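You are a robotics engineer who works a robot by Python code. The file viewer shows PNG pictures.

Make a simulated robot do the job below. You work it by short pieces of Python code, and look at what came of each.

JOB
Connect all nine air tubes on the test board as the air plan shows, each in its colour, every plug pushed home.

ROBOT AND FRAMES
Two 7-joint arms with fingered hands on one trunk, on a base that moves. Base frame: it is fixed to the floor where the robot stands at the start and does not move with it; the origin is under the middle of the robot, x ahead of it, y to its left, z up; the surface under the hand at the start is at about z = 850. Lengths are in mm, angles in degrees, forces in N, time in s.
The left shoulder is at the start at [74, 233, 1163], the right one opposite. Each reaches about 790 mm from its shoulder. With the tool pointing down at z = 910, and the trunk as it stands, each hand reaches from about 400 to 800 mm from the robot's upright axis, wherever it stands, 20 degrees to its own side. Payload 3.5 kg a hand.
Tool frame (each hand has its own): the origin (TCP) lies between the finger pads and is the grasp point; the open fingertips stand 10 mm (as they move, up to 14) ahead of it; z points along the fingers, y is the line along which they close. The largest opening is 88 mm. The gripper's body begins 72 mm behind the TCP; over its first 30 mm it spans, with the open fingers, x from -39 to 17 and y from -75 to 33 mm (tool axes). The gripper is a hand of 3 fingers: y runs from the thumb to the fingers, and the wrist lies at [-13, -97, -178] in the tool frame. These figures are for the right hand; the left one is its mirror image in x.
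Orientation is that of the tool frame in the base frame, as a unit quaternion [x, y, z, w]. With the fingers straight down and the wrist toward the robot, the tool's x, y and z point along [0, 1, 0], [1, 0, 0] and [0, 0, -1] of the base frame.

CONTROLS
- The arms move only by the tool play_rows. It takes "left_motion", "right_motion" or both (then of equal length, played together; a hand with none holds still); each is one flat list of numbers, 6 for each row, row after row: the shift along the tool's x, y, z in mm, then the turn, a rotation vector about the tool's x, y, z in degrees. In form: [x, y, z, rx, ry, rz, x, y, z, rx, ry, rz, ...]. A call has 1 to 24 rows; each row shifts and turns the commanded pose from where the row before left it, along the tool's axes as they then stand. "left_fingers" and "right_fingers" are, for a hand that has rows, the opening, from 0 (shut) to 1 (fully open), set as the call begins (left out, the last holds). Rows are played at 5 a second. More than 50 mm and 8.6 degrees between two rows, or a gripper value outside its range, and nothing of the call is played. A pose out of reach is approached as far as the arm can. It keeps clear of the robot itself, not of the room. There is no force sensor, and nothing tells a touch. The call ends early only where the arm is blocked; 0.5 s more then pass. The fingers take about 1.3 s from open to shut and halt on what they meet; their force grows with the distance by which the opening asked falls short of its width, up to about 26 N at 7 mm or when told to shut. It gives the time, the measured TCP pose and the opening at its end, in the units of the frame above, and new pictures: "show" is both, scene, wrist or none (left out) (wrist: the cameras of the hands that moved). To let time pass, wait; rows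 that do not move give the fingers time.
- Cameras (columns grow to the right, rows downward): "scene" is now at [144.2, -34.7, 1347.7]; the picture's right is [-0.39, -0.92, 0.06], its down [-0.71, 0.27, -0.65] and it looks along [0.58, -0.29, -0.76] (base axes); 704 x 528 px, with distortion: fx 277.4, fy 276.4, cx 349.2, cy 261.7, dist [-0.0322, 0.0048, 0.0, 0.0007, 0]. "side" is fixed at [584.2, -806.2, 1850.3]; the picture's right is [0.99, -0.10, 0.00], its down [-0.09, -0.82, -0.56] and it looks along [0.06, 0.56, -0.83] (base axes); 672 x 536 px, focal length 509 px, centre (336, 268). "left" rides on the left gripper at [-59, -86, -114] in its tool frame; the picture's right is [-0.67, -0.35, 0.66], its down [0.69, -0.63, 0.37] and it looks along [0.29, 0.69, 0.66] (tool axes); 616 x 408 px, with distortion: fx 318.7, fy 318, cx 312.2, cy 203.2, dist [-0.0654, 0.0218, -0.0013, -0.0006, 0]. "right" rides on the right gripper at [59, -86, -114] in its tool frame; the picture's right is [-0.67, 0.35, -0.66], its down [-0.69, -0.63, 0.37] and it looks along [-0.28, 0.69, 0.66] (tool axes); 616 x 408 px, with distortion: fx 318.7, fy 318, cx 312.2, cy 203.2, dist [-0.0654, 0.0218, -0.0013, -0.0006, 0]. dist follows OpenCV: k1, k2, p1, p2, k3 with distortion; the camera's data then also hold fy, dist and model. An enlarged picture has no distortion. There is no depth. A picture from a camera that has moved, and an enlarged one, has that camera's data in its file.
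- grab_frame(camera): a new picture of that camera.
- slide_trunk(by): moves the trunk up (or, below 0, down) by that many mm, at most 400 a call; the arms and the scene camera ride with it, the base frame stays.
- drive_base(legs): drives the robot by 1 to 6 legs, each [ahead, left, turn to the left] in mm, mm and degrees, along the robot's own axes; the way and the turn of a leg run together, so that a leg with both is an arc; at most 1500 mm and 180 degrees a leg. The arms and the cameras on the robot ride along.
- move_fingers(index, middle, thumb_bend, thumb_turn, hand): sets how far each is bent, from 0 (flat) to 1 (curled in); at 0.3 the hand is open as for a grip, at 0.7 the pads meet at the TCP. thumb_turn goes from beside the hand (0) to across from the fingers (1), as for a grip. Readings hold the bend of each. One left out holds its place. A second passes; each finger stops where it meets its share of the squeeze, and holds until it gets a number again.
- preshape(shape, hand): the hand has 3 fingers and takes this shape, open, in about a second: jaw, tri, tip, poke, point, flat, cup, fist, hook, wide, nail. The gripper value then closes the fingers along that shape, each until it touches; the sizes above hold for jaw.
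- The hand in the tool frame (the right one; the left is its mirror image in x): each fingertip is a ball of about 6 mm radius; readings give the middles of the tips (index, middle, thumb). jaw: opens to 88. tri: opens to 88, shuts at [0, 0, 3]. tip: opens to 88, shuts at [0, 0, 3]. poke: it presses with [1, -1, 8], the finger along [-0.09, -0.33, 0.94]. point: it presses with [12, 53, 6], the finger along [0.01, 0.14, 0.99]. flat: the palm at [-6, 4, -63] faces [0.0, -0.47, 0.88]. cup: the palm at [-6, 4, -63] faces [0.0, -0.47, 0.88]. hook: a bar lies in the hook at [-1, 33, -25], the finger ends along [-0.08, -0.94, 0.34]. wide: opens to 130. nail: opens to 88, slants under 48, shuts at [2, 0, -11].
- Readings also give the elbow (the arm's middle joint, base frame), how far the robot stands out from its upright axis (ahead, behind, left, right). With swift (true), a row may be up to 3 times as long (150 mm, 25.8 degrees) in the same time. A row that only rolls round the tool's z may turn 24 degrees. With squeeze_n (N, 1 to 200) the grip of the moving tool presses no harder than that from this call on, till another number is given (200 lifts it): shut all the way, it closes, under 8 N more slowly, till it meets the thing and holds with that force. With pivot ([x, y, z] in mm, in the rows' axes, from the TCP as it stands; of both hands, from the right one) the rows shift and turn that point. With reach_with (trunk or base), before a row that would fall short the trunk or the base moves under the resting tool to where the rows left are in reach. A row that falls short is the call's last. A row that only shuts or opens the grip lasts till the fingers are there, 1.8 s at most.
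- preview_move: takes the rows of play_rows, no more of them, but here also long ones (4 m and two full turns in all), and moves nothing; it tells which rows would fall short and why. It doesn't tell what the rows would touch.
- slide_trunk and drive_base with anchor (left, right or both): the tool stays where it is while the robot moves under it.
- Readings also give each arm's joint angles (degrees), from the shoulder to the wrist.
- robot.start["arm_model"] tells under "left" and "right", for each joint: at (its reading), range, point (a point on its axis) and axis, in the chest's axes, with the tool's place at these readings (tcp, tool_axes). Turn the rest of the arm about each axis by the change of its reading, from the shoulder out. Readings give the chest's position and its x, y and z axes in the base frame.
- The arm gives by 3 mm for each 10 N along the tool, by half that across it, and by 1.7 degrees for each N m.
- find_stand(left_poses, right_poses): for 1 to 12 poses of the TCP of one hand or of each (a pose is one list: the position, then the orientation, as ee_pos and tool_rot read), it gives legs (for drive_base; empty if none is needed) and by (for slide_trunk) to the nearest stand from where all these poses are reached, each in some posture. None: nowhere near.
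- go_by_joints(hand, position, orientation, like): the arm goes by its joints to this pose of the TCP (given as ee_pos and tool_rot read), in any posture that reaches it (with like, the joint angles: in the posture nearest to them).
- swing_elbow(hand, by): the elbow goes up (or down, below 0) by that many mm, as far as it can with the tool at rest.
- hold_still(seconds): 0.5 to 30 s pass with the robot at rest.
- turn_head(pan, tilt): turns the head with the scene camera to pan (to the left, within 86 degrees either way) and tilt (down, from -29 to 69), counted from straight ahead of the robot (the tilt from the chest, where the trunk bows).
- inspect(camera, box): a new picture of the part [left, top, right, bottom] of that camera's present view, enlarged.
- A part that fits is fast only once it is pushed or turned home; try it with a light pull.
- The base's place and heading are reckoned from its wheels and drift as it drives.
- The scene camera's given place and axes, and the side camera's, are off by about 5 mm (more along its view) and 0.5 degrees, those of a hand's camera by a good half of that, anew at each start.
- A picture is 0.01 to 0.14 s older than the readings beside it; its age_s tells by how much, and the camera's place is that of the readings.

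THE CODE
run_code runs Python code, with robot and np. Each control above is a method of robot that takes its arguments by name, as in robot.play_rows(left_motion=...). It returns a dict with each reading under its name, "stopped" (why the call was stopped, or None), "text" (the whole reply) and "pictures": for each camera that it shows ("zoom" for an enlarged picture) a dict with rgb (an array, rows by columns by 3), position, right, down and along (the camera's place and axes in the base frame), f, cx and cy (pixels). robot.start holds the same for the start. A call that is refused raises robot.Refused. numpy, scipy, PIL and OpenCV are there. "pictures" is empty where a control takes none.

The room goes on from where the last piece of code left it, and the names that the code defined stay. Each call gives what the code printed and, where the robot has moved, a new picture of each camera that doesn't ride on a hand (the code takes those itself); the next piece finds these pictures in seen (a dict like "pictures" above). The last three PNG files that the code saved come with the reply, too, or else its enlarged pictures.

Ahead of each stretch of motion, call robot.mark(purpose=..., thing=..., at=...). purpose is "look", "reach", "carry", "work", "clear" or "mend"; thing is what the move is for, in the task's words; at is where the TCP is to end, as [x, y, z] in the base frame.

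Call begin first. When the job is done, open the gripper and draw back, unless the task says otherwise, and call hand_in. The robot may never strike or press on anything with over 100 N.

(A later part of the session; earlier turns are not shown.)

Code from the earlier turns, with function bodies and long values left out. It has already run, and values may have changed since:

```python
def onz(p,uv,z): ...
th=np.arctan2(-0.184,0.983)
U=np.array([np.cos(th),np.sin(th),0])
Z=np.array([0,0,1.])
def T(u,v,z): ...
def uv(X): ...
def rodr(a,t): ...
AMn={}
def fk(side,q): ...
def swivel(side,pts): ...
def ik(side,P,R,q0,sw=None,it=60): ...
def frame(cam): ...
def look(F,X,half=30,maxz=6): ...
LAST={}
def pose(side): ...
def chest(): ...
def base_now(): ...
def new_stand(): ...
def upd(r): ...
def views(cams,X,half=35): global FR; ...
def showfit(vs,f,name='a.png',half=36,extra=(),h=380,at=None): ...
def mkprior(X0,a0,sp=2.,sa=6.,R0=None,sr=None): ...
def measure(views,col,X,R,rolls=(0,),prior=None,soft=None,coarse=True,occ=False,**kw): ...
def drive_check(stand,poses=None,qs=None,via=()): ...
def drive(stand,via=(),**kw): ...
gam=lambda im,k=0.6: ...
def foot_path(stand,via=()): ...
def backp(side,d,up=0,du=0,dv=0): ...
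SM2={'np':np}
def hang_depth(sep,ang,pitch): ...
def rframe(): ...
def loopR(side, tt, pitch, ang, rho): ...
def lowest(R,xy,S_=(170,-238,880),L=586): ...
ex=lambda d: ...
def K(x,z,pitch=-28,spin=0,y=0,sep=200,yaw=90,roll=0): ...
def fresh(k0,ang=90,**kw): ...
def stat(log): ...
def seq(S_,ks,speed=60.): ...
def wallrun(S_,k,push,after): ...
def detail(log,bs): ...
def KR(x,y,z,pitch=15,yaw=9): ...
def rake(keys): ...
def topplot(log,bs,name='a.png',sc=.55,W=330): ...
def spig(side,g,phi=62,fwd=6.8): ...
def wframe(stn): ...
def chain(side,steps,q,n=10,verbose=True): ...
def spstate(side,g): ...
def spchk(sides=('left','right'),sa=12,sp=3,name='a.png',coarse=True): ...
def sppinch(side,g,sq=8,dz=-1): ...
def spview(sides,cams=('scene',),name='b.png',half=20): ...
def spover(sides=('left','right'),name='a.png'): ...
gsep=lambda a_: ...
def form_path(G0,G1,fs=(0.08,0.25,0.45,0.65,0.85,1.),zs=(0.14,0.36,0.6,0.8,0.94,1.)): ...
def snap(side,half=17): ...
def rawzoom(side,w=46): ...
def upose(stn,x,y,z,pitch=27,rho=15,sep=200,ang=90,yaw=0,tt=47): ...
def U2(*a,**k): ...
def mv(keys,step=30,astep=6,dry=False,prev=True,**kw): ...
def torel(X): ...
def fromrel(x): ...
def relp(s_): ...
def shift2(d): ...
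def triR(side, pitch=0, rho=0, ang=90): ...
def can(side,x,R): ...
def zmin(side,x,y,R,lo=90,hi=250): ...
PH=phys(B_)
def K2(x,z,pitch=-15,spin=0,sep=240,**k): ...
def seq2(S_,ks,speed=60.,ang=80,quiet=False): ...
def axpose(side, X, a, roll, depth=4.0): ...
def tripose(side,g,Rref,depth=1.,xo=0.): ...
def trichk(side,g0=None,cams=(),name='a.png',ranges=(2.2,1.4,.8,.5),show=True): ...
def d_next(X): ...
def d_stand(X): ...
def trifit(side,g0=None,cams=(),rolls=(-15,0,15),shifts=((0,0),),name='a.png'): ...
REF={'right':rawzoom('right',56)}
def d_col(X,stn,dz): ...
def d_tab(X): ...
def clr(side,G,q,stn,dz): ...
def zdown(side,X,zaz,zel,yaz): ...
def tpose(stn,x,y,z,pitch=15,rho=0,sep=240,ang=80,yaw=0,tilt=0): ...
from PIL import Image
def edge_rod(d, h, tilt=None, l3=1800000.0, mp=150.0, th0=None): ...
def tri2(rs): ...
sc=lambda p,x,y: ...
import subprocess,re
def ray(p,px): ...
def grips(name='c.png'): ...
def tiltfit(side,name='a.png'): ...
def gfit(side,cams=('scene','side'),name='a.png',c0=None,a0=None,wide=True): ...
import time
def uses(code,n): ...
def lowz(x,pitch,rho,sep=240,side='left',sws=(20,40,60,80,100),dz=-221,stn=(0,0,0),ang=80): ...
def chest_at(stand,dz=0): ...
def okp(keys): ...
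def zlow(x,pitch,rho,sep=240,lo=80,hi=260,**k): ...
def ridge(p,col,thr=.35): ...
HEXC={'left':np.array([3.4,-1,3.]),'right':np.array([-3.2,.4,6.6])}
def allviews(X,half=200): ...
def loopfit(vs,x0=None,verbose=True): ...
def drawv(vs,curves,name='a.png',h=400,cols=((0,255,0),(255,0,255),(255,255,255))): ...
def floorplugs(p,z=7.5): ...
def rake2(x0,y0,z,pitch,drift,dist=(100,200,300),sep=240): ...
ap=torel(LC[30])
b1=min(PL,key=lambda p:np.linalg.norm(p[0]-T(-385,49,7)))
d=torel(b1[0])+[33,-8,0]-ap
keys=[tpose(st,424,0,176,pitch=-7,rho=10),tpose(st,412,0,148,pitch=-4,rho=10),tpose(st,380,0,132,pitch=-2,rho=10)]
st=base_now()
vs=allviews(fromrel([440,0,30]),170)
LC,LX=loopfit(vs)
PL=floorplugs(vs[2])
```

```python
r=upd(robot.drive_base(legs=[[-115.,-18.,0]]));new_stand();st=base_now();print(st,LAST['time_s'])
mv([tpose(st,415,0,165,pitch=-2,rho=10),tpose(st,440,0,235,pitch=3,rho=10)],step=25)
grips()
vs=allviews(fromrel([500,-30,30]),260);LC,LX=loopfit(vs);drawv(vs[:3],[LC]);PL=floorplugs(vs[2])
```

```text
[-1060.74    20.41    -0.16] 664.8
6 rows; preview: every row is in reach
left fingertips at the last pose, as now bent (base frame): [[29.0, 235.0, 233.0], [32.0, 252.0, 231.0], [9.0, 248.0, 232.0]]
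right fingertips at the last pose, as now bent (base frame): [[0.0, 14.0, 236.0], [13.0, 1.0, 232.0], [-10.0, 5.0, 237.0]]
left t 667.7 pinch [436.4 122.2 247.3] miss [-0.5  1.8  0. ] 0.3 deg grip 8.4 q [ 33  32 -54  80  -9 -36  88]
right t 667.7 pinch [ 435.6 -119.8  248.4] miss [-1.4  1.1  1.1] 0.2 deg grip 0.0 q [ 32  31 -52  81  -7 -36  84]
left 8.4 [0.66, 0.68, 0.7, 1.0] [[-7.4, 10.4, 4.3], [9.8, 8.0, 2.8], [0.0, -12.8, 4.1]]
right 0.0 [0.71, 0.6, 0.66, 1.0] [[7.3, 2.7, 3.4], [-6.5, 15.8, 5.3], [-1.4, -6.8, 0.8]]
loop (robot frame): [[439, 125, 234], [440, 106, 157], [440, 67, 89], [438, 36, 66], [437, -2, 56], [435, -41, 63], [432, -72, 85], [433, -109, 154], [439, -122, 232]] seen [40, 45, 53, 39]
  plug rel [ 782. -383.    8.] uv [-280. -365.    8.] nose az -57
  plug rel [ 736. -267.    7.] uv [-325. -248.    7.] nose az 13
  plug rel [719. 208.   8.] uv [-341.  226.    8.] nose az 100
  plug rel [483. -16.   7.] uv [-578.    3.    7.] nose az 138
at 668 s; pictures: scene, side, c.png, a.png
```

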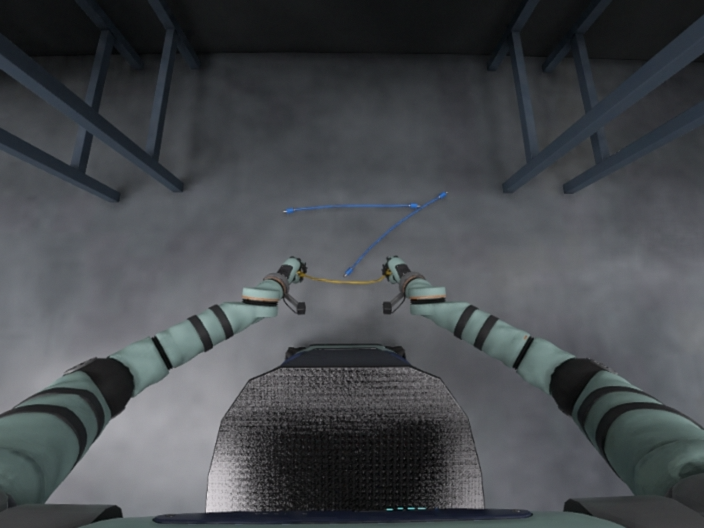

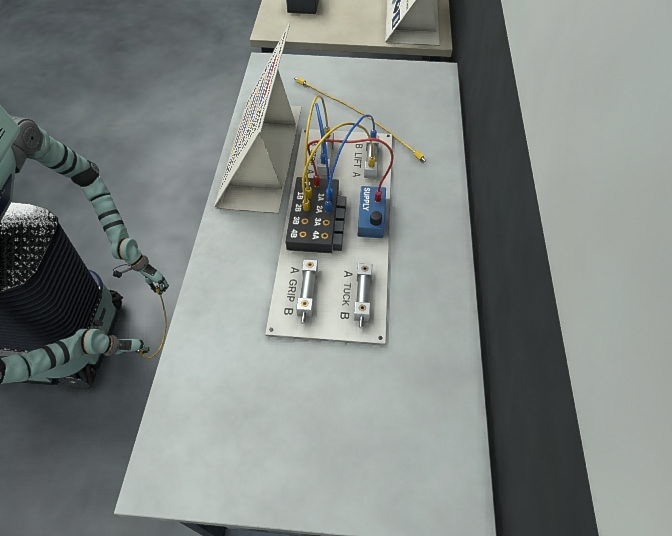

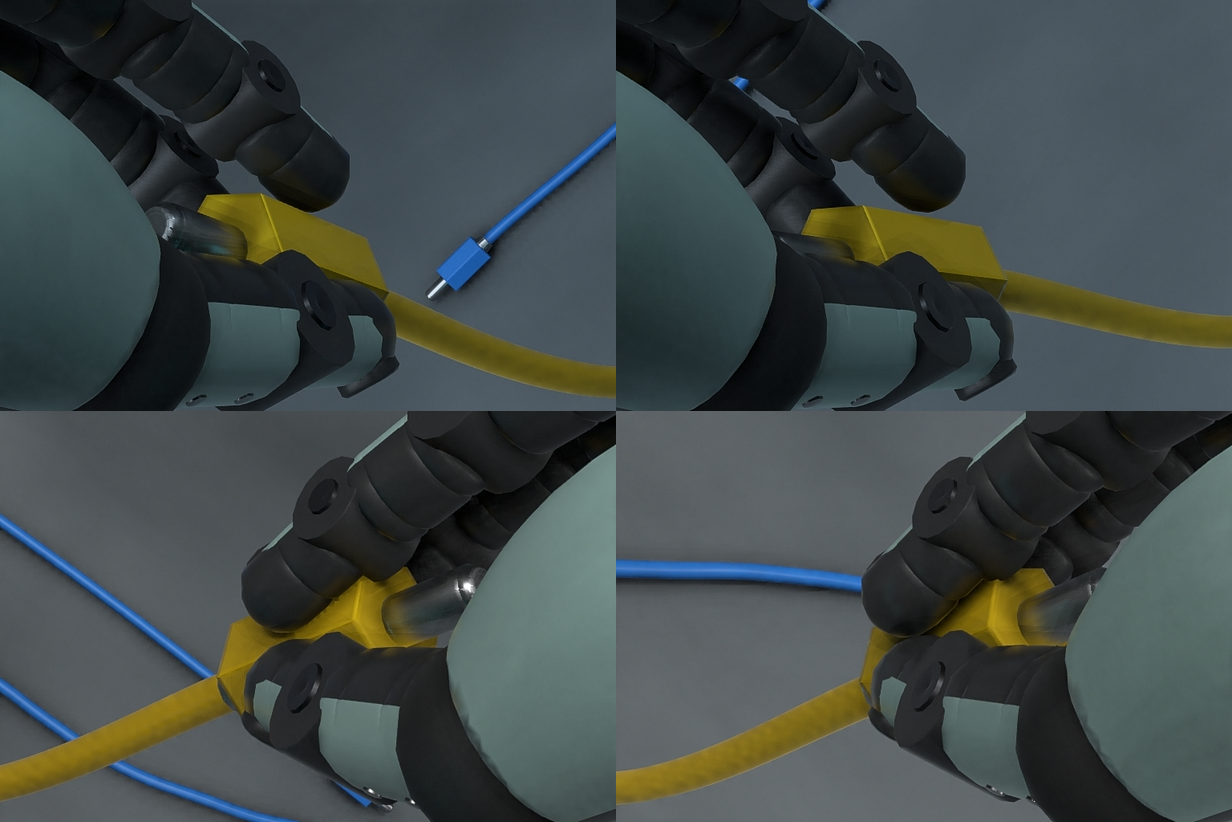

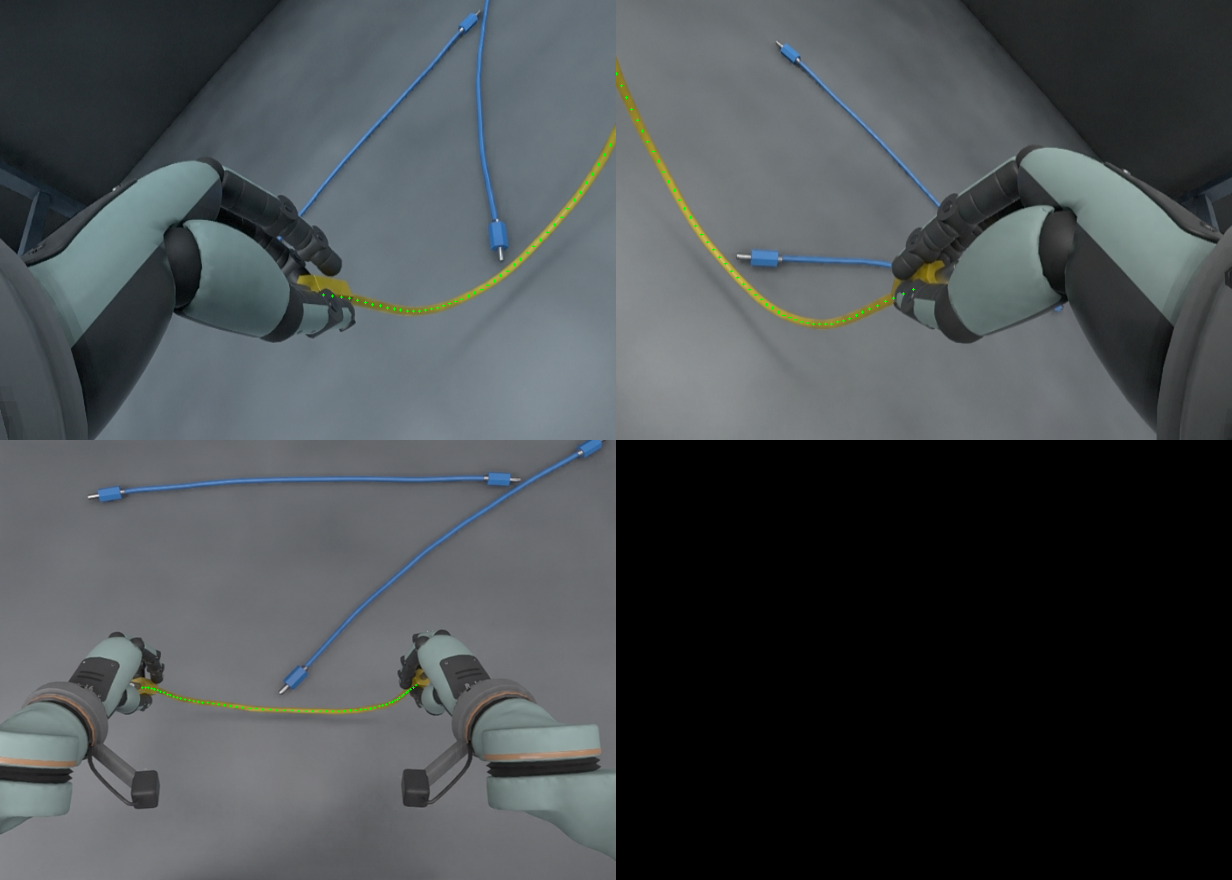

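```python
def gfit2(side,c0,cams=('scene','side'),name='a.png',rolls=(-15,15),tilts=((0,0),(-12,0),(12,0))):
    P,R=pose(side);c0=np.array(c0,float);best=None;vs=views([side]+list(cams),P+R@c0,28);Rb=np.diag([1,-1,-1.]);soft=[0]+[2.5]*(len(vs)-1)
    for r_ in rolls:
        for ty,tx in tilts:
            R0=R@rodr(np.array([0,1.,0]),np.radians(ty))@rodr(np.array([1.,0,0]),np.radians(tx))@Rb@rodr(Z,np.radians(r_));g=measure(vs,'y',P+R@c0,R0,prior=mkprior(P+R@c0,R0[:,2],2.,10),soft=soft,occ=True)
            if g.get('score',0)>(best or {}).get('score',0): best=g
    g=best;Rh=R.T@g['R'];print(side,(R.T@(g['X']-P)).round(1),(R.T@g['a']).round(2),'flat normal at %.0f from y'%(np.degrees(np.arctan2(Rh[1,1],Rh[0,1]))%60-30),round(g['inl'],2),g['n']);showfit([dict(p,rgb=gam(p['rgb'],.6)) for p in vs],g,name,h=400,half=30);return g
gr=gfit2('right',(-4.5,4,6),name='a.png');gl=gfit2('left',(3.4,-1,3),name='b.png');print(LAST['time_s'])
```

```text
right [-5.5  4.6  5.7] [-0.01  0.04 -1.  ] flat normal at 15 from y 0.62 64
left [ 3.4 -1.3  2.9] [ 0.05 -0.14 -0.99] flat normal at -24 from y 0.49 77
667.7
at 668 s; pictures: a.png, b.png
```

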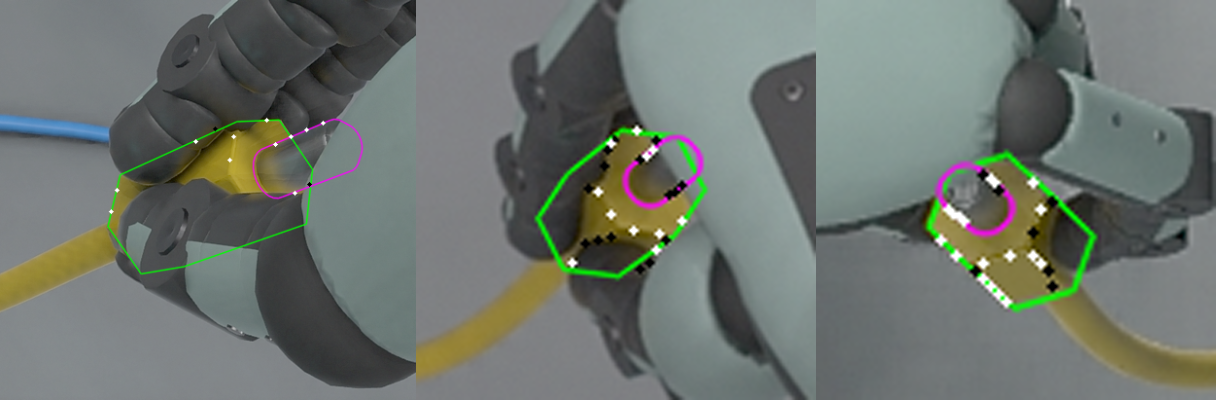

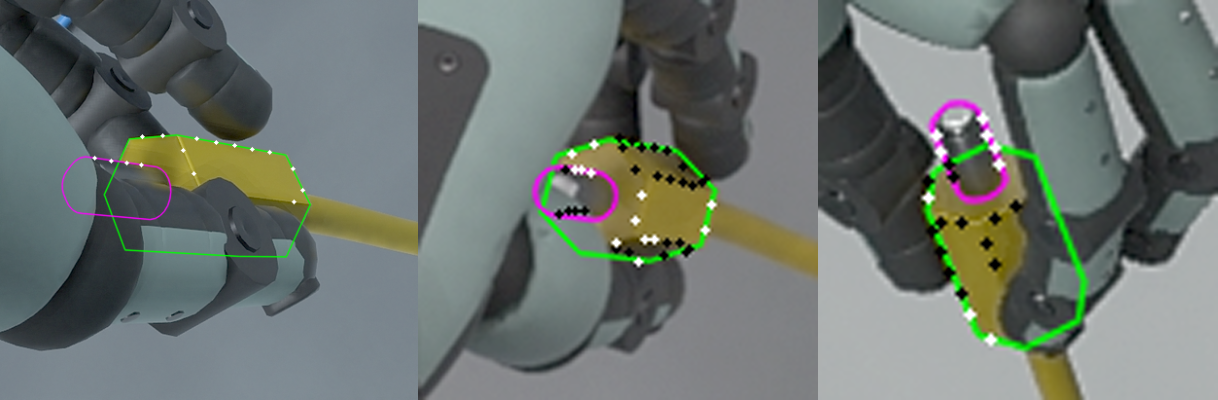

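```python
def trial(seqs,sep=240,soft=1.,speed=70.,ang=80,show=True):
    # seqs: (hand x ahead of the hex, real z, real pitch, rho)
    keys=[K(-x,z-20,pitch=-p,spin=SGN*r_,sep=sep) for x,z,p,r_ in seqs]
    S_=SM2['newU'](keys[0],ang,**{**PH,'win':(7,17)});S_.kbH[:,[0,-1]]*=soft
    log=SM2['run'](S_,keys,sep,ang,speed)
    if show: stat(log)
    return S_,log
base_seq=[(-25,195,10,-40),(5,135,5,-40),(90,125,0,-40),(110,140,-8,80),(150,152,-12,80)]
t0=time.time()
for SGN in (1,-1):
    print('spin sign',SGN);trial(base_seq)
print(time.time()-t0)
```

```text
spin sign 1
under  0 pocket  0 hex  0 past  0 plug x -0 z 7 pitch 0 apex [43. -0.  3.]
under 26 pocket 26 hex  0 past  0 plug x -0 z 8 pitch 3 apex [26.  0.  3.]
under 32 pocket 20 hex 12 past  0 plug x -21 z 12 pitch 4 apex [-8. -0.  3.]
under 32 pocket  7 hex  0 past 25 plug x -29 z 8 pitch -3 apex [-65.  -1.   3.]
spin sign -1
under  0 pocket  0 hex  0 past  0 plug x -0 z 7 pitch 0 apex [43. -0.  3.]
under 26 pocket 26 hex  0 past  0 plug x -0 z 8 pitch 3 apex [26.  0.  3.]
under 32 pocket 32 hex  0 past  0 plug x -24 z 9 pitch 2 apex [-7.  0.  3.]
under 32 pocket 32 hex  0 past  0 plug x -79 z 9 pitch 2 apex [-62.   2.   3.]
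29.773945808410645
at 668 s; pictures: none, as the robot has not moved
```

```python
SGN=1
V={'A':dict(seqs=[(-25,195,10,-40),(5,135,5,-40),(80,125,0,-40),(115,140,-8,80),(150,152,-12,80)]),
'A soft':dict(seqs=[(-25,195,10,-40),(5,135,5,-40),(80,125,0,-40),(115,140,-8,80),(150,152,-12,80)],soft=.04),
'sep200':dict(seqs=[(-25,205,10,-35),(5,140,5,-35),(88,127,0,-35),(120,140,-8,80),(155,152,-12,80)],sep=200,ang=88),
'pitch-15':dict(seqs=[(-25,195,10,-40),(5,135,5,-40),(70,135,-10,-40),(95,145,-18,90),(135,150,-20,90)]),
'short':dict(seqs=[(-25,195,10,-40),(5,135,5,-40),(80,120,0,-40),(110,130,-5,60),(150,140,-8,60)]),
'high':dict(seqs=[(-25,195,10,-40),(5,150,5,-40),(65,150,0,-40),(90,152,-8,85),(125,155,-12,85)])}
for k,v in V.items(): print(k);trial(**v)
```

```text
A
under  0 pocket  0 hex  0 past  0 plug x -0 z 7 pitch 0 apex [43. -0.  3.]
under  0 pocket  0 hex  0 past  0 plug x -0 z 7 pitch 0 apex [30. -0.  3.]
under 32 pocket 31 hex  1 past  0 plug x -28 z 11 pitch 3 apex [-11.  -0.   3.]
under 32 pocket 21 hex  0 past 11 plug x -77 z 11 pitch 4 apex [-63.   1.   3.]
A soft
under  0 pocket  0 hex  0 past  0 plug x -0 z 7 pitch 0 apex [43. -0.  3.]
under  0 pocket  0 hex  0 past  0 plug x -0 z 7 pitch 0 apex [43. -0.  3.]
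under 32 pocket 32 hex  0 past  0 plug x -13 z 10 pitch 2 apex [ 4. -1.  3.]
under 32 pocket 32 hex  0 past  0 plug x -62 z 11 pitch 3 apex [-44.   2.   3.]
sep200
under  0 pocket  0 hex  0 past  0 plug x -0 z 7 pitch 0 apex [43. -0.  3.]
under  0 pocket  0 hex  0 past  0 plug x -0 z 7 pitch 0 apex [31.  0.  3.]
under 32 pocket 32 hex  0 past  0 plug x -22 z 11 pitch 3 apex [-5. -0.  3.]
under 32 pocket 29 hex  0 past  3 plug x -71 z 11 pitch 4 apex [-55.   2.   3.]
pitch-15
under  0 pocket  0 hex  0 past  0 plug x -0 z 7 pitch 0 apex [43. -0.  3.]
under  0 pocket  0 hex  0 past  0 plug x -0 z 7 pitch 0 apex [29.  0.  3.]
under 32 pocket 30 hex  2 past  0 plug x -18 z 12 pitch 4 apex [-2. -0.  3.]
under 32 pocket 20 hex  0 past 12 plug x -64 z 10 pitch 3 apex [-50.   1.   3.]
short
under  0 pocket  0 hex  0 past  0 plug x -0 z 7 pitch 0 apex [43. -0.  3.]
under  0 pocket  0 hex  0 past  0 plug x -0 z 7 pitch 0 apex [34. -0.  3.]
under 32 pocket 32 hex  0 past  0 plug x -13 z 10 pitch 2 apex [ 4. -0.  3.]
under 32 pocket 32 hex  0 past  0 plug x -65 z 10 pitch 3 apex [-47.   1.   3.]
high
under  0 pocket  0 hex  0 past  0 plug x -0 z 7 pitch 0 apex [41.  0.  3.]
under  1 pocket  1 hex  0 past  0 plug x -0 z 8 pitch 1 apex [28.  0.  3.]
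under 32 pocket 31 hex  1 past  0 plug x -15 z 12 pitch 4 apex [ 1. -0.  3.]
under 32 pocket 20 hex  1 past 11 plug x -56 z 10 pitch 3 apex [-41.   1.   3.]
at 668 s; pictures: none, as the robot has not moved
```

```python
st=base_now()
for sep in (240,270):
  for r0 in (-45,-55,-65):
    ok,t=okp([tpose(st,400,0,215,8,r0,sep),tpose(st,350,0,195,8,r0,sep),tpose(st,340,0,135,5,r0,sep),tpose(st,390,0,125,0,r0,sep)]);print(sep,r0,ok,'' if ok else t[:160])
for r1,p1,z1 in ((90,-15,140),(105,-15,150),(105,-22,145),(120,-22,155),(120,-30,150),(135,-30,165)):
    ok,t=okp([tpose(st,400,0,215,8,-40),tpose(st,385,0,125,0,-40),tpose(st,390,0,130,p1*.3,20),tpose(st,400,0,z1,p1,r1),tpose(st,430,0,z1+12,p1,r1)]);print(r1,p1,z1,ok,'' if ok else t[:200])
```

```text
Traceback (most recent call last):
  File "code445", line 1, in <module>
    st=base_now()
  File "code9", line 5, in uv
    def uv(X): X=np.array(X,float); return np.array([(X-C0)@U,(X-C0)@V,X[2]])
                                                              ~~~~~~^~
ValueError: matmul: Input operand 1 does not have enough dimensions (has 0, gufunc core with signature (n?,k),(k,m?)->(n?,m?) requires 1)
at 668 s; pictures: none, as the robot has not moved
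```

```python
V=np.cross(Z,U);print(U,V,np.degrees(th));st=base_now();print(st)
for sep in (240,270):
  for r0 in (-45,-55,-65):
    ok,t=okp([tpose(st,400,0,215,8,r0,sep),tpose(st,350,0,195,8,r0,sep),tpose(st,340,0,135,5,r0,sep),tpose(st,390,0,125,0,r0,sep)]);print(sep,r0,ok,'' if ok else t[:160])
for r1,p1,z1 in ((90,-15,140),(105,-15,150),(105,-22,145),(120,-22,155),(120,-30,150),(135,-30,165)):
    ok,t=okp([tpose(st,400,0,215,8,-40),tpose(st,385,0,125,0,-40),tpose(st,390,0,130,p1*.3,20),tpose(st,400,0,z1,p1,r1),tpose(st,430,0,z1+12,p1,r1)]);print(r1,p1,z1,ok,'' if ok else t[:200])
```

```text
[ 0.99 -0.1   0.  ] [ 0.1   0.99 -0.  ] -5.744106641680291
[-1060.55    20.53    -0.16]
240 -45 True 
240 -55 True 
240 -65 True 
270 -45 True 
270 -55 True 
270 -65 True 
90 -15 140 False left hand would fall short: row 4, 5 (row 4: joint 7 at its end (1 is at the shoulder); short by 13.0 mm and 70.0 degrees; no clear posture reaches the last pose from here; with reach_with the robot l
105 -15 150 False left hand would fall short: row 4, 5 (row 4: joint 7 at its end (1 is at the shoulder); short by 20.0 mm and 85.0 degrees; another posture of the arm reaches the last pose; with reach_with the robot l
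105 -22 145 False left hand would fall short: row 3, 4 (row 3: joint 7 at its end (1 is at the shoulder); short by 1.0 mm and 3.0 degrees; another posture of the arm reaches the last pose; with reach_with the robot loo
120 -22 155 False left hand would fall short: row 3, 4 (row 3: joint 7 at its end (1 is at the shoulder); short by 1.0 mm and 3.0 degrees; another posture of the arm reaches the last pose; with reach_with the robot loo
120 -30 150 False left hand would fall short: row 3, 4 (row 3: joint 7 at its end (1 is at the shoulder); short by 1.0 mm and 8.0 degrees; another posture of the arm reaches the last pose; with reach_with the robot loo
135 -30 165 False left hand would fall short: row 3, 4 (row 3: joint 7 at its end (1 is at the shoulder); short by 1.0 mm and 8.0 degrees; another posture of the arm reaches the last pose; with reach_with the robot loo
at 668 s; pictures: scene, side
```

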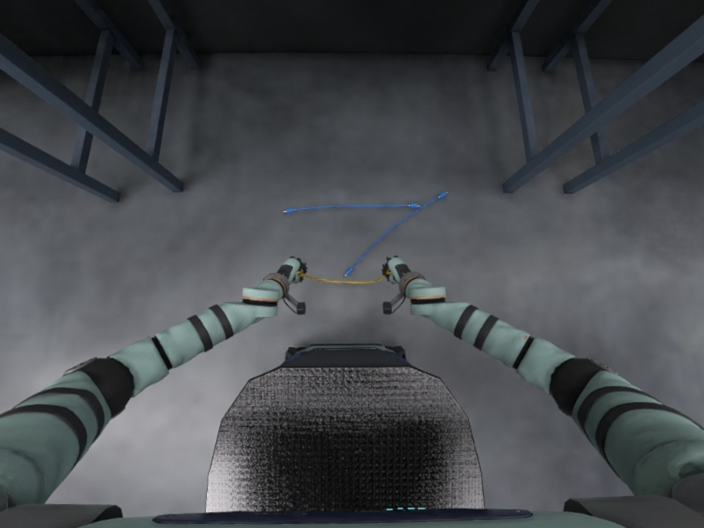

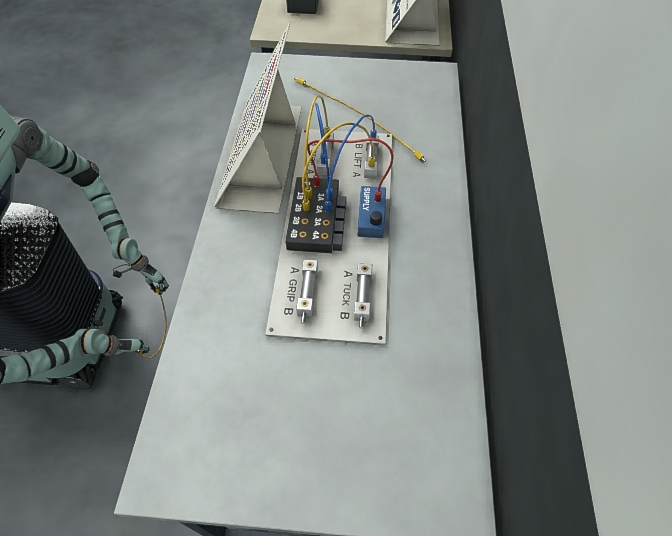

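```python
def sweep(path,q,side='left',n=4,sep=240,ang=80,verbose=True):
    pc,Rc=chest();lim=AMn[side]['lim'];path=np.array(path,float);out=[]
    for a,b in zip(path,path[1:]):
        worst=0;ml=999
        for f in np.linspace(0,1,n+1)[1:]:
            x,z,p,r_,sw=a+(b-a)*f;G=tpose(st,x,0,z,p,r_,sep,ang)[side];q,e=ik(side,Rc.T@(G[0]-pc),Rc.T@G[1],q,sw,40);worst=max(worst,e);ml=min(ml,np.minimum(q-lim[:,0],lim[:,1]-q).min())
        if verbose: print('   ',b.astype(int).tolist(),q.round().astype(int).tolist(),'err %.0f lim %.0f col %d'%(worst,ml,clr(side,G,q,st,-224)[0]))
    return q
q0=np.array(LAST['left_joint angles']);print(q0,swivel('left',fk('left',q0)[2]))
for sw in (30,55,80):
  for p0,p1 in ((0,-18),(12,5)):
    print('sw',sw,'pitch',p0,p1)
    sweep([(440,235,3,10,60),(400,215,8,-60,sw),(385,128,p0,-60,sw)]+[(385+15*f,128+22*f*f,p0+(p1-p0)*f,-60+165*f,sw) for f in (.2,.4,.6,.8,1)],q0,n=6)
```

```text
[ 33.2  32.2 -54.3  80.3  -8.8 -36.2  88. ] 62.90916681722319
sw 30 pitch 0 -18
    [400, 215, 8, -60, 30] [31, 8, -37, 69, 6, -89, 139] err 0 lim 31 col 21
    [385, 128, 0, -60, 30] [41, -4, -35, 23, -27, -54, 155] err 0 lim 17 col -3
    [388, 128, -3, -27, 30] [32, 2, -35, 33, -64, -38, 148] err 0 lim 19 col -2
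    [391, 131, -7, 6, 30] [31, 5, -29, 29, -132, -26, 172] err 15 lim 0 col 14
    [394, 135, -10, 39, 30] [31, 8, -23, 29, -164, -27, 172] err 75 lim 0 col 37
    [397, 142, -14, 72, 30] [29, 13, -17, 34, -164, -28, 172] err 196 lim 0 col 59
    [400, 150, -18, 105, 30] [24, 17, -11, 40, -164, -33, 172] err 333 lim 0 col 79
sw 30 pitch 12 5
    [400, 215, 8, -60, 30] [31, 8, -37, 69, 6, -89, 139] err 0 lim 31 col 21
    [385, 128, 12, -60, 30] [51, -6, -36, 11, -7, -53, 140] err 1 lim 9 col 24
    [388, 128, 10, -27, 30] [34, 4, -33, 40, -24, -40, 110] err 0 lim 20 col 14
    [391, 131, 9, 6, 30] [31, 8, -28, 42, -18, -10, 58] err 0 lim 28 col 32
    [394, 135, 7, 39, 30] [36, 10, -21, 31, 112, -25, -94] err 0 lim 29 col 51
    [397, 142, 6, 72, 30] [52, 3, 80, 9, 27, -59, -121] err 192 lim 7 col 84
    [400, 150, 5, 105, 30] [52, 11, 45, 2, 38, -67, -122] err 226 lim 0 col 120
sw 55 pitch 0 -18
    [400, 215, 8, -60, 55] [40, 17, -57, 69, 24, -93, 155] err 0 lim 17 col 65
    [385, 128, 0, -60, 55] [45, 0, -58, 24, -5, -58, 162] err 0 lim 10 col 11
    [388, 128, -3, -27, 55] [37, 6, -58, 33, -42, -45, 155] err 0 lim 11 col 15
    [391, 131, -7, 6, 55] [35, 9, -52, 29, -99, -32, 170] err 0 lim 2 col 31
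    [394, 135, -10, 39, 55] [37, 11, -46, 21, -158, -36, 172] err 87 lim 0 col 47
    [397, 142, -14, 72, 55] [37, 16, -42, 29, -164, -33, 172] err 100 lim 0 col 77
    [400, 150, -18, 105, 55] [36, 22, -38, 37, -164, -31, 172] err 220 lim 0 col 105
sw 55 pitch 12 5
    [400, 215, 8, -60, 55] [40, 17, -57, 69, 24, -93, 155] err 0 lim 17 col 65
    [385, 128, 12, -60, 55] [53, -4, -60, 11, 16, -53, 143] err 1 lim 9 col 24
    [388, 128, 10, -27, 55] [39, 10, -55, 40, -10, -44, 124] err 0 lim 22 col 43
    [391, 131, 9, 6, 55] [36, 15, -50, 42, -34, -16, 101] err 0 lim 34 col 61
    [394, 135, 7, 39, 55] [39, 15, -45, 31, -44, 18, 64] err 2 lim 29 col 73
    [397, 142, 6, 72, 55] [52, 13, -82, 11, -19, 46, 31] err 9 lim 9 col 81
    [400, 150, 5, 105, 55] [58, 13, -89, 11, -37, 58, 18] err 22 lim 9 col 95
sw 80 pitch 0 -18
    [400, 215, 8, -60, 80] [53, 23, -79, 70, 40, -91, 170] err 0 lim 2 col 95
    [385, 128, 0, -60, 80] [49, 1, -82, 24, 15, -59, 169] err 0 lim 2 col 24
    [388, 128, -3, -27, 80] [43, 9, -81, 33, -22, -52, 165] err 0 lim 3 col 26
    [391, 131, -7, 6, 80] [40, 12, -76, 29, -72, -40, 171] err 0 lim 1 col 39
    [394, 135, -10, 39, 80] [41, 12, -70, 20, -127, -39, 172] err 65 lim 0 col 47
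    [397, 142, -14, 72, 80] [45, 14, -67, 16, -164, -44, 172] err 90 lim 0 col 70
    [400, 150, -18, 105, 80] [46, 23, -66, 33, -164, -33, 172] err 111 lim 0 col 115
sw 80 pitch 12 5
    [400, 215, 8, -60, 80] [53, 23, -79, 70, 40, -91, 170] err 0 lim 2 col 95
    [385, 128, 12, -60, 80] [55, -3, -83, 12, 37, -52, 147] err 1 lim 5 col 25
    [388, 128, 10, -27, 80] [47, 13, -78, 40, 4, -47, 139] err 0 lim 22 col 62
    [391, 131, 9, 6, 80] [43, 19, -74, 43, -34, -23, 128] err 0 lim 36 col 79
    [394, 135, 7, 39, 80] [45, 21, -69, 37, -163, -12, 172] err 177 lim 0 col 83
    [397, 142, 6, 72, 80] [47, 24, -67, 38, -164, -18, 172] err 169 lim 0 col 123
    [400, 150, 5, 105, 80] [49, 30, -64, 41, -164, -25, 172] err 219 lim 0 col 152
at 668 s; pictures: none, as the robot has not moved
```

```python
def seqp(path,sep=240,y=0,**k): return [tpose(st,x,y,z,p,r_,sep,**k) for x,z,p,r_ in path]
def short(t): return re.sub(r'\s+',' ',t)[:170]
for pm in (10,16,22):
  for (r1,p1,z1) in ((90,-12,143),(105,-18,150),(120,-24,155)):
    path=[(400,215,8,-60),(350,190,8,-60),(385,128,8,-60),(387,128,pm,-25),(389,130,pm,0),(391,133,pm,20),(393,136,pm*.6,40),(395,139,0,60),(398,z1-2,p1*.6,(60+r1)/2),(400,z1,p1,r1),(430,z1+12,p1,r1)]
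    ok,t=okp(seqp(path));print(pm,r1,ok,'' if ok else short(t))
```

```text
10 90 False left hand would fall short: row 9, 10, 11 (row 9: the arm is stretched; short by 2.0 mm and 9.0 degrees; no clear posture reaches the last pose from here; with reach_with
10 105 True 
10 120 True 
16 90 False left hand would fall short: row 9, 10, 11 (row 9: the arm is stretched; short by 3.0 mm and 6.0 degrees; no clear posture reaches the last pose from here; with reach_with
16 105 True 
16 120 True 
22 90 False left hand would fall short: row 9, 10, 11 (row 9: the arm is stretched; short by 2.0 mm and 6.0 degrees; no clear posture reaches the last pose from here; with reach_with
22 105 True 
22 120 True
at 668 s; pictures: scene, side
```

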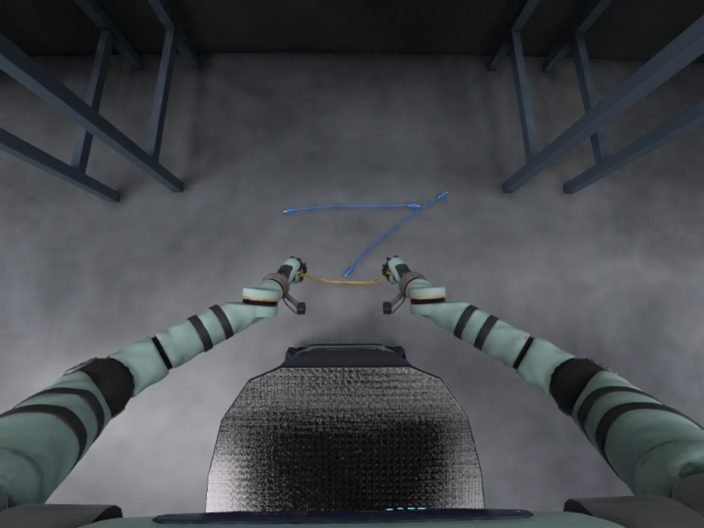

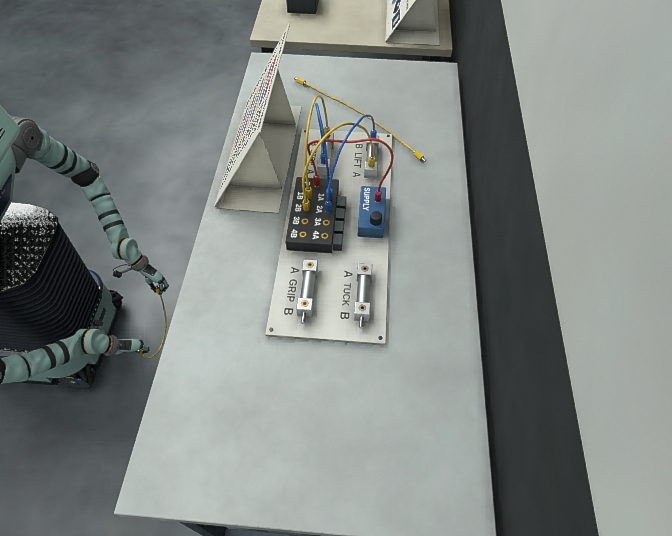

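```python
def rollseq(d0,dd=25,dend=30):
    return [(-25,195,8,-60),(-5,150,8,-60),(30,128,8,-60),(d0,128,8,-60),(d0+dd*.33,130,10,0),(d0+dd*.55,136,6,40),(d0+dd*.67,139,0,60),(d0+dd*.83,153,-14,90),(d0+dd,155,-24,120),(d0+dd+dend,167,-24,120)]
for d0,soft,dd in ((100,1,15),(112,1,15),(112,.04,15),(125,.04,15),(112,.15,30)):
    print(d0,soft,dd);S_,log=trial(rollseq(d0,dd),soft=soft,show=False);stat(log[2:])
```

```text
100 1 15
under 31 pocket 31 hex  0 past  0 plug x -1 z 9 pitch 2 apex [16. -0.  3.]
under 32 pocket 32 hex  0 past  0 plug x -2 z 10 pitch 3 apex [14. -0.  3.]
under 32 pocket 22 hex 10 past  0 plug x -10 z 12 pitch 4 apex [ 4. -0.  3.]
under 32 pocket 14 hex 18 past  0 plug x -14 z 13 pitch 4 apex [-4. -0.  3.]
under 32 pocket  6 hex 11 past 15 plug x -14 z 11 pitch 1 apex [-28.  -0.   3.]
under 32 pocket  2 hex  8 past 22 plug x -14 z 8 pitch -3 apex [-41.  -1.   3.]
under 32 pocket  0 hex  1 past 31 plug x -14 z 8 pitch -4 apex [-91.  -1.   3.]
112 1 15
under 32 pocket 32 hex  0 past  0 plug x -8 z 9 pitch 2 apex [ 9. -0.  3.]
under 32 pocket 32 hex  0 past  0 plug x -15 z 10 pitch 3 apex [ 2. -0.  3.]
under 32 pocket 21 hex 11 past  0 plug x -22 z 12 pitch 4 apex [-9.  0.  3.]
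under 32 pocket  7 hex 25 past  0 plug x -24 z 13 pitch 4 apex [-16.   0.   3.]
under 32 pocket  2 hex  6 past 24 plug x -23 z 9 pitch -0 apex [-42.  -1.   3.]
under 32 pocket  0 hex  4 past 28 plug x -23 z 8 pitch -3 apex [-54.  -1.   3.]
under 32 pocket  0 hex  2 past 30 plug x -23 z 8 pitch -4 apex [-103.   -1.    3.]
112 0.04 15
under 28 pocket 28 hex  0 past  0 plug x -1 z 9 pitch 2 apex [16. -0.  3.]
under 32 pocket 32 hex  0 past  0 plug x -6 z 11 pitch 3 apex [11. -0.  3.]
under 32 pocket 18 hex 14 past  0 plug x -12 z 13 pitch 5 apex [ 1. -0.  3.]
under 32 pocket 10 hex 22 past  0 plug x -14 z 13 pitch 5 apex [-5. -0.  3.]
under 32 pocket  7 hex 18 past  7 plug x -14 z 14 pitch 2 apex [-22.  -1.   3.]
under 32 pocket  4 hex  9 past 19 plug x -12 z 9 pitch -1 apex [-30.  -1.   3.]
under 32 pocket  0 hex  1 past 31 plug x -13 z 8 pitch -4 apex [-78.  -2.   3.]
125 0.04 15
under 29 pocket 29 hex  0 past  0 plug x -12 z 9 pitch 2 apex [ 6. -1.  3.]
under 32 pocket 32 hex  0 past  0 plug x -19 z 10 pitch 3 apex [-2. -1.  3.]
under 32 pocket 27 hex  5 past  0 plug x -26 z 12 pitch 4 apex [-11.   1.   3.]
under 32 pocket 15 hex 17 past  0 plug x -29 z 13 pitch 5 apex [-18.   1.   3.]
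under 32 pocket  5 hex 23 past  4 plug x -29 z 14 pitch 2 apex [-35.  -1.   3.]
under 32 pocket  0 hex 19 past 13 plug x -29 z 13 pitch -0 apex [-41.  -1.   3.]
under 32 pocket  0 hex  3 past 29 plug x -27 z 8 pitch -4 apex [-91.  -2.   3.]
112 0.15 30
under 30 pocket 30 hex  0 past  0 plug x -2 z 9 pitch 2 apex [15. -0.  3.]
under 32 pocket 32 hex  0 past  0 plug x -12 z 11 pitch 3 apex [ 4. -0.  3.]
under 32 pocket 14 hex 18 past  0 plug x -21 z 13 pitch 5 apex [-10.   0.   3.]
under 32 pocket  8 hex 24 past  0 plug x -21 z 13 pitch 4 apex [-17.   0.   3.]
under 32 pocket  1 hex  8 past 23 plug x -20 z 9 pitch -2 apex [-41.  -1.   3.]
under 32 pocket  0 hex  9 past 23 plug x -20 z 8 pitch -3 apex [-49.  -1.   3.]
under 32 pocket  0 hex  2 past 30 plug x -20 z 8 pitch -4 apex [-100.   -2.    3.]
at 668 s; pictures: none, as the robot has not moved
```

```python
def floormap(p):
    global FP
    q,_=ridge(p,'b');FP=np.array([uv(onz(p,v,4))[:2] for v in q[::3]]);return FP
def foot_clear(st,hx=232,hy=235,r=60):
    l=np.abs((FP-st[:2])@rodr(Z,np.radians(st[2]))[:2,:2])-[hx-r,hy-r]
    return (np.linalg.norm(np.maximum(l,0),axis=1)+np.minimum(l.max(1),0)-r).min()
p=look(frame('scene'),fromrel([600,-80,0]),300);floormap(p);print(len(FP),FP.min(0),FP.max(0))
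p=look(frame('scene'),T(-578,3,7),90);b1=min(floorplugs(p),key=lambda b:np.linalg.norm(b[0]-T(-578,3,7)))
azp=np.degrees(np.arctan2(b1[1]@V,b1[1]@U));stn=np.r_[uv(b1[0]+b1[1]*385)[:2],azp-180];print(stn,foot_path(stn));drive_check(stn)
HEXC['right']=np.array([-5.5,4.6,5.7]);REF['left']=rawzoom('left',56);REF['right']=rawzoom('right',56)
robot.mark(purpose='mend',thing='fallen blue tube: face its plug',at=[float(v) for v in b1[0]+Z*228])
assert min(foot_path(stn))>60
drive(stn);st=base_now()
p=look(frame('scene'),b1[0],120);PL=floorplugs(p);Image.fromarray(gam(p['rgb'],.7)).save('a.png');grips()
```

```text
416 [-592.59 -380.19] [-266.95  241.71]
  plug rel [482. -16.   8.] uv [-578.    3.    8.] nose az 138
[-864.06  261.18  -42.06] [139]
drive [[55.0, 88.0, -14.0], [32.0, 99.0, -14.0], [8.0, 104.0, -14.0]] stand/board/lowest {'left': (219, 377, 240), 'right': (572, 539, 241)}
t 671.4 base [-856.56  260.65  -42.96] L [-455.2    52.38  235.7 ] R [-618.21 -122.52  239.5 ]
  plug rel [381.  -1.   8.] uv [-579.    0.    8.] nose az 137
left 8.4 [0.66, 0.68, 0.7, 1.0] [[-7.4, 10.4, 4.3], [9.8, 8.0, 2.8], [0.0, -12.8, 4.1]]
right 0.0 [0.71, 0.6, 0.66, 1.0] [[7.3, 2.7, 3.4], [-6.5, 15.8, 5.3], [-1.4, -6.8, 0.8]]
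at 671 s; pictures: scene, side, a.png, c.png
```

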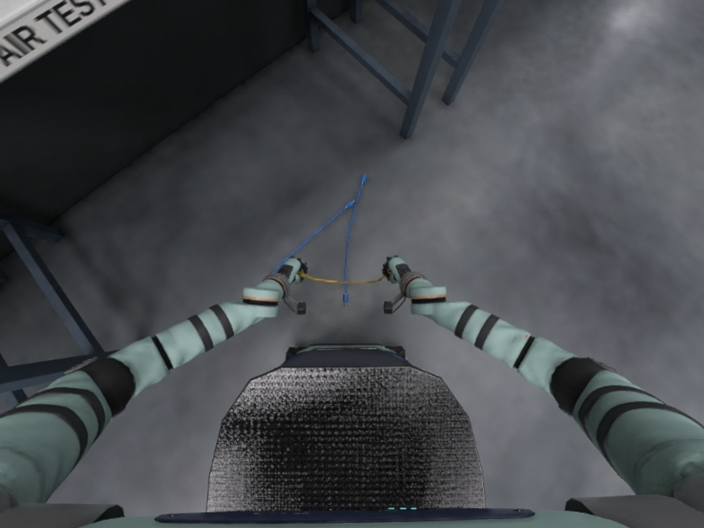

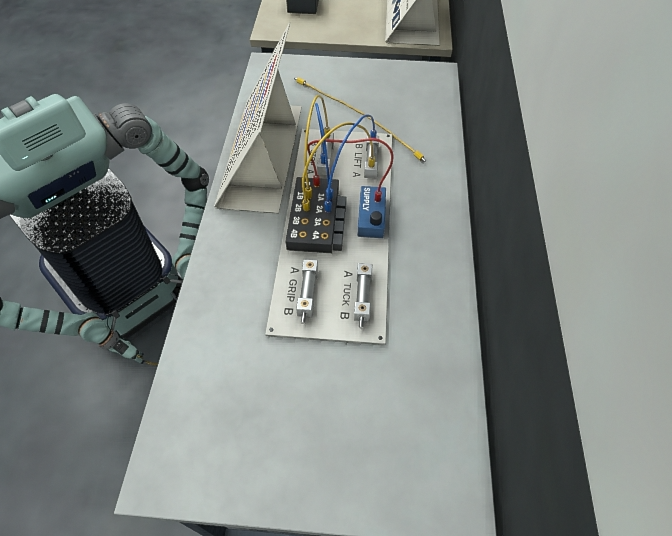

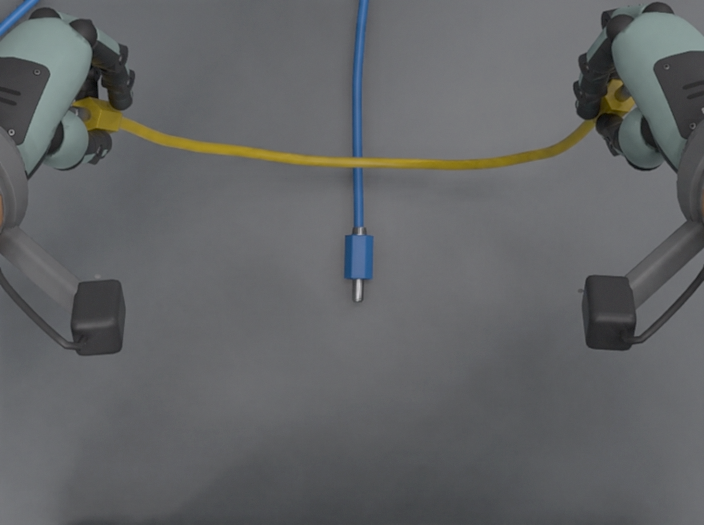

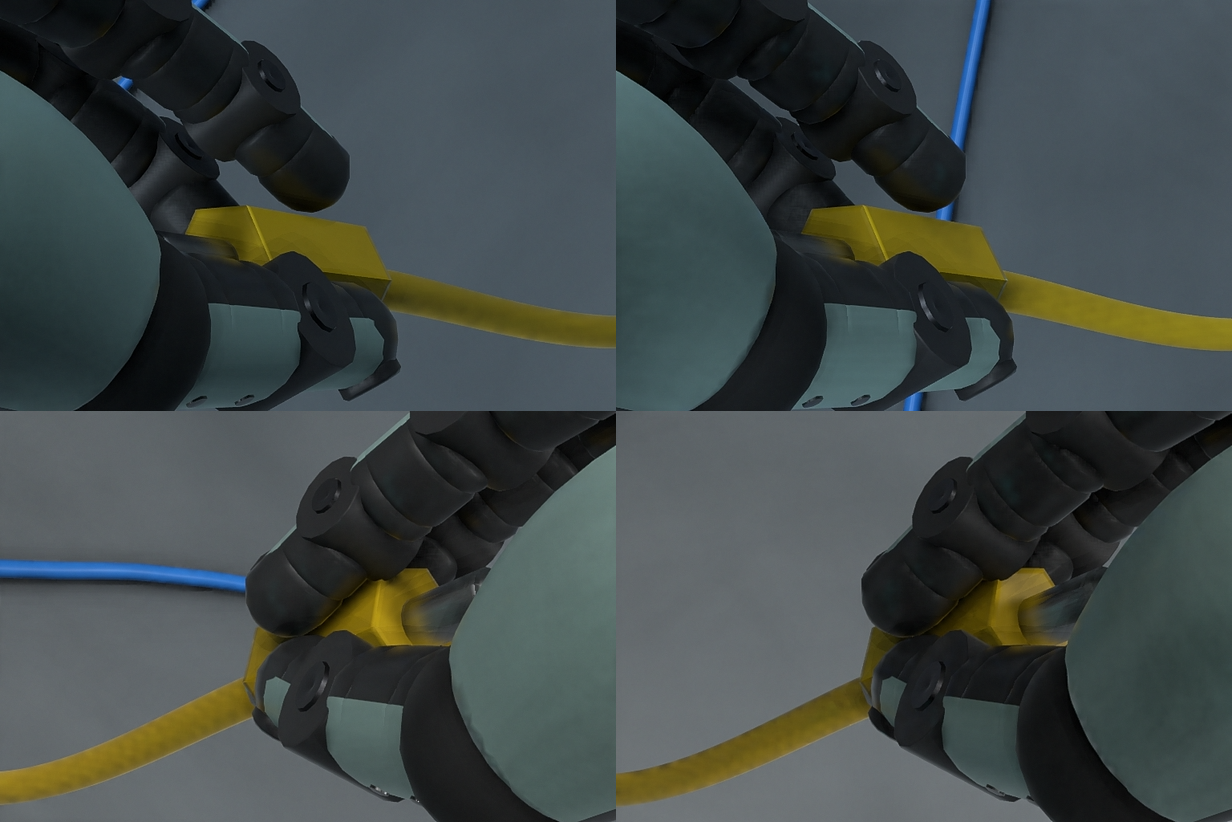

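```python
robot.mark(purpose='mend',thing='fallen blue tube: slip the loop under its plug',at=[float(v) for v in fromrel([390,120,128])])
keys=seqp([(400,228,8,-25),(352,208,8,-60)]);full=keys+seqp([(352,180,8,-60),(365,148,8,-60),(392,128,8,-60),(394,130,10,-25),(396,131,10,0),(398,136,6,40),(399,140,0,60),(402,154,-14,90),(404,156,-24,120),(434,168,-24,120)])
ok,t=okp(full);print(ok,short(t))
if ok:
    mv(keys,step=25,astep=8)
    vs=allviews(fromrel([350,0,30]),150);LC,LX=loopfit(vs);drawv(vs,[LC]);PL=floorplugs(vs[2]);grips()
```

```text
True every row is in reach left fingertips at the last pose, as now bent (base frame): [[167.0, 147.0, 164.0], [170.0, 132.0, 172.0], [190.0, 145.0, 168.0]] right fingertips a
10 rows; preview: every row is in reach
left fingertips at the last pose, as now bent (base frame): [[134.0, 200.0, 205.0], [129.0, 216.0, 207.0], [110.0, 202.0, 210.0]]
right fingertips at the last pose, as now bent (base frame): [[-52.0, 40.0, 206.0], [-69.0, 34.0, 202.0], [-57.0, 51.0, 210.0]]
left t 675.4 pinch [354.3 118.7 220.5] miss [ 0.3 -0.1  0.3] 0.4 deg grip 8.4 q [ 26  10 -42  74   6 -91 144]
right t 675.4 pinch [ 353.7 -119.9  218.2] miss [-1.3 -0.7 -2.1] 0.4 deg grip 0.0 q [ 25   9 -40  73   4 -89 142]
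loop (robot frame): [[349, 121, 209], [352, 66, 153], [340, 56, 73], [336, 32, 43], [334, -7, 34], [334, -44, 49], [338, -61, 84], [349, -64, 164], [349, -128, 202]] seen [28, 29, 39, 5]
  plug rel [381.  -1.   8.] uv [-579.   -0.    8.] nose az 137
left 8.4 [0.66, 0.68, 0.7, 1.0] [[-7.4, 10.4, 4.3], [9.8, 8.0, 2.8], [0.0, -12.8, 4.1]]
right 0.0 [0.71, 0.6, 0.66, 1.0] [[7.3, 2.7, 3.4], [-6.5, 15.8, 5.3], [-1.4, -6.8, 0.8]]
at 675 s; pictures: scene, side, a.png, c.png
```

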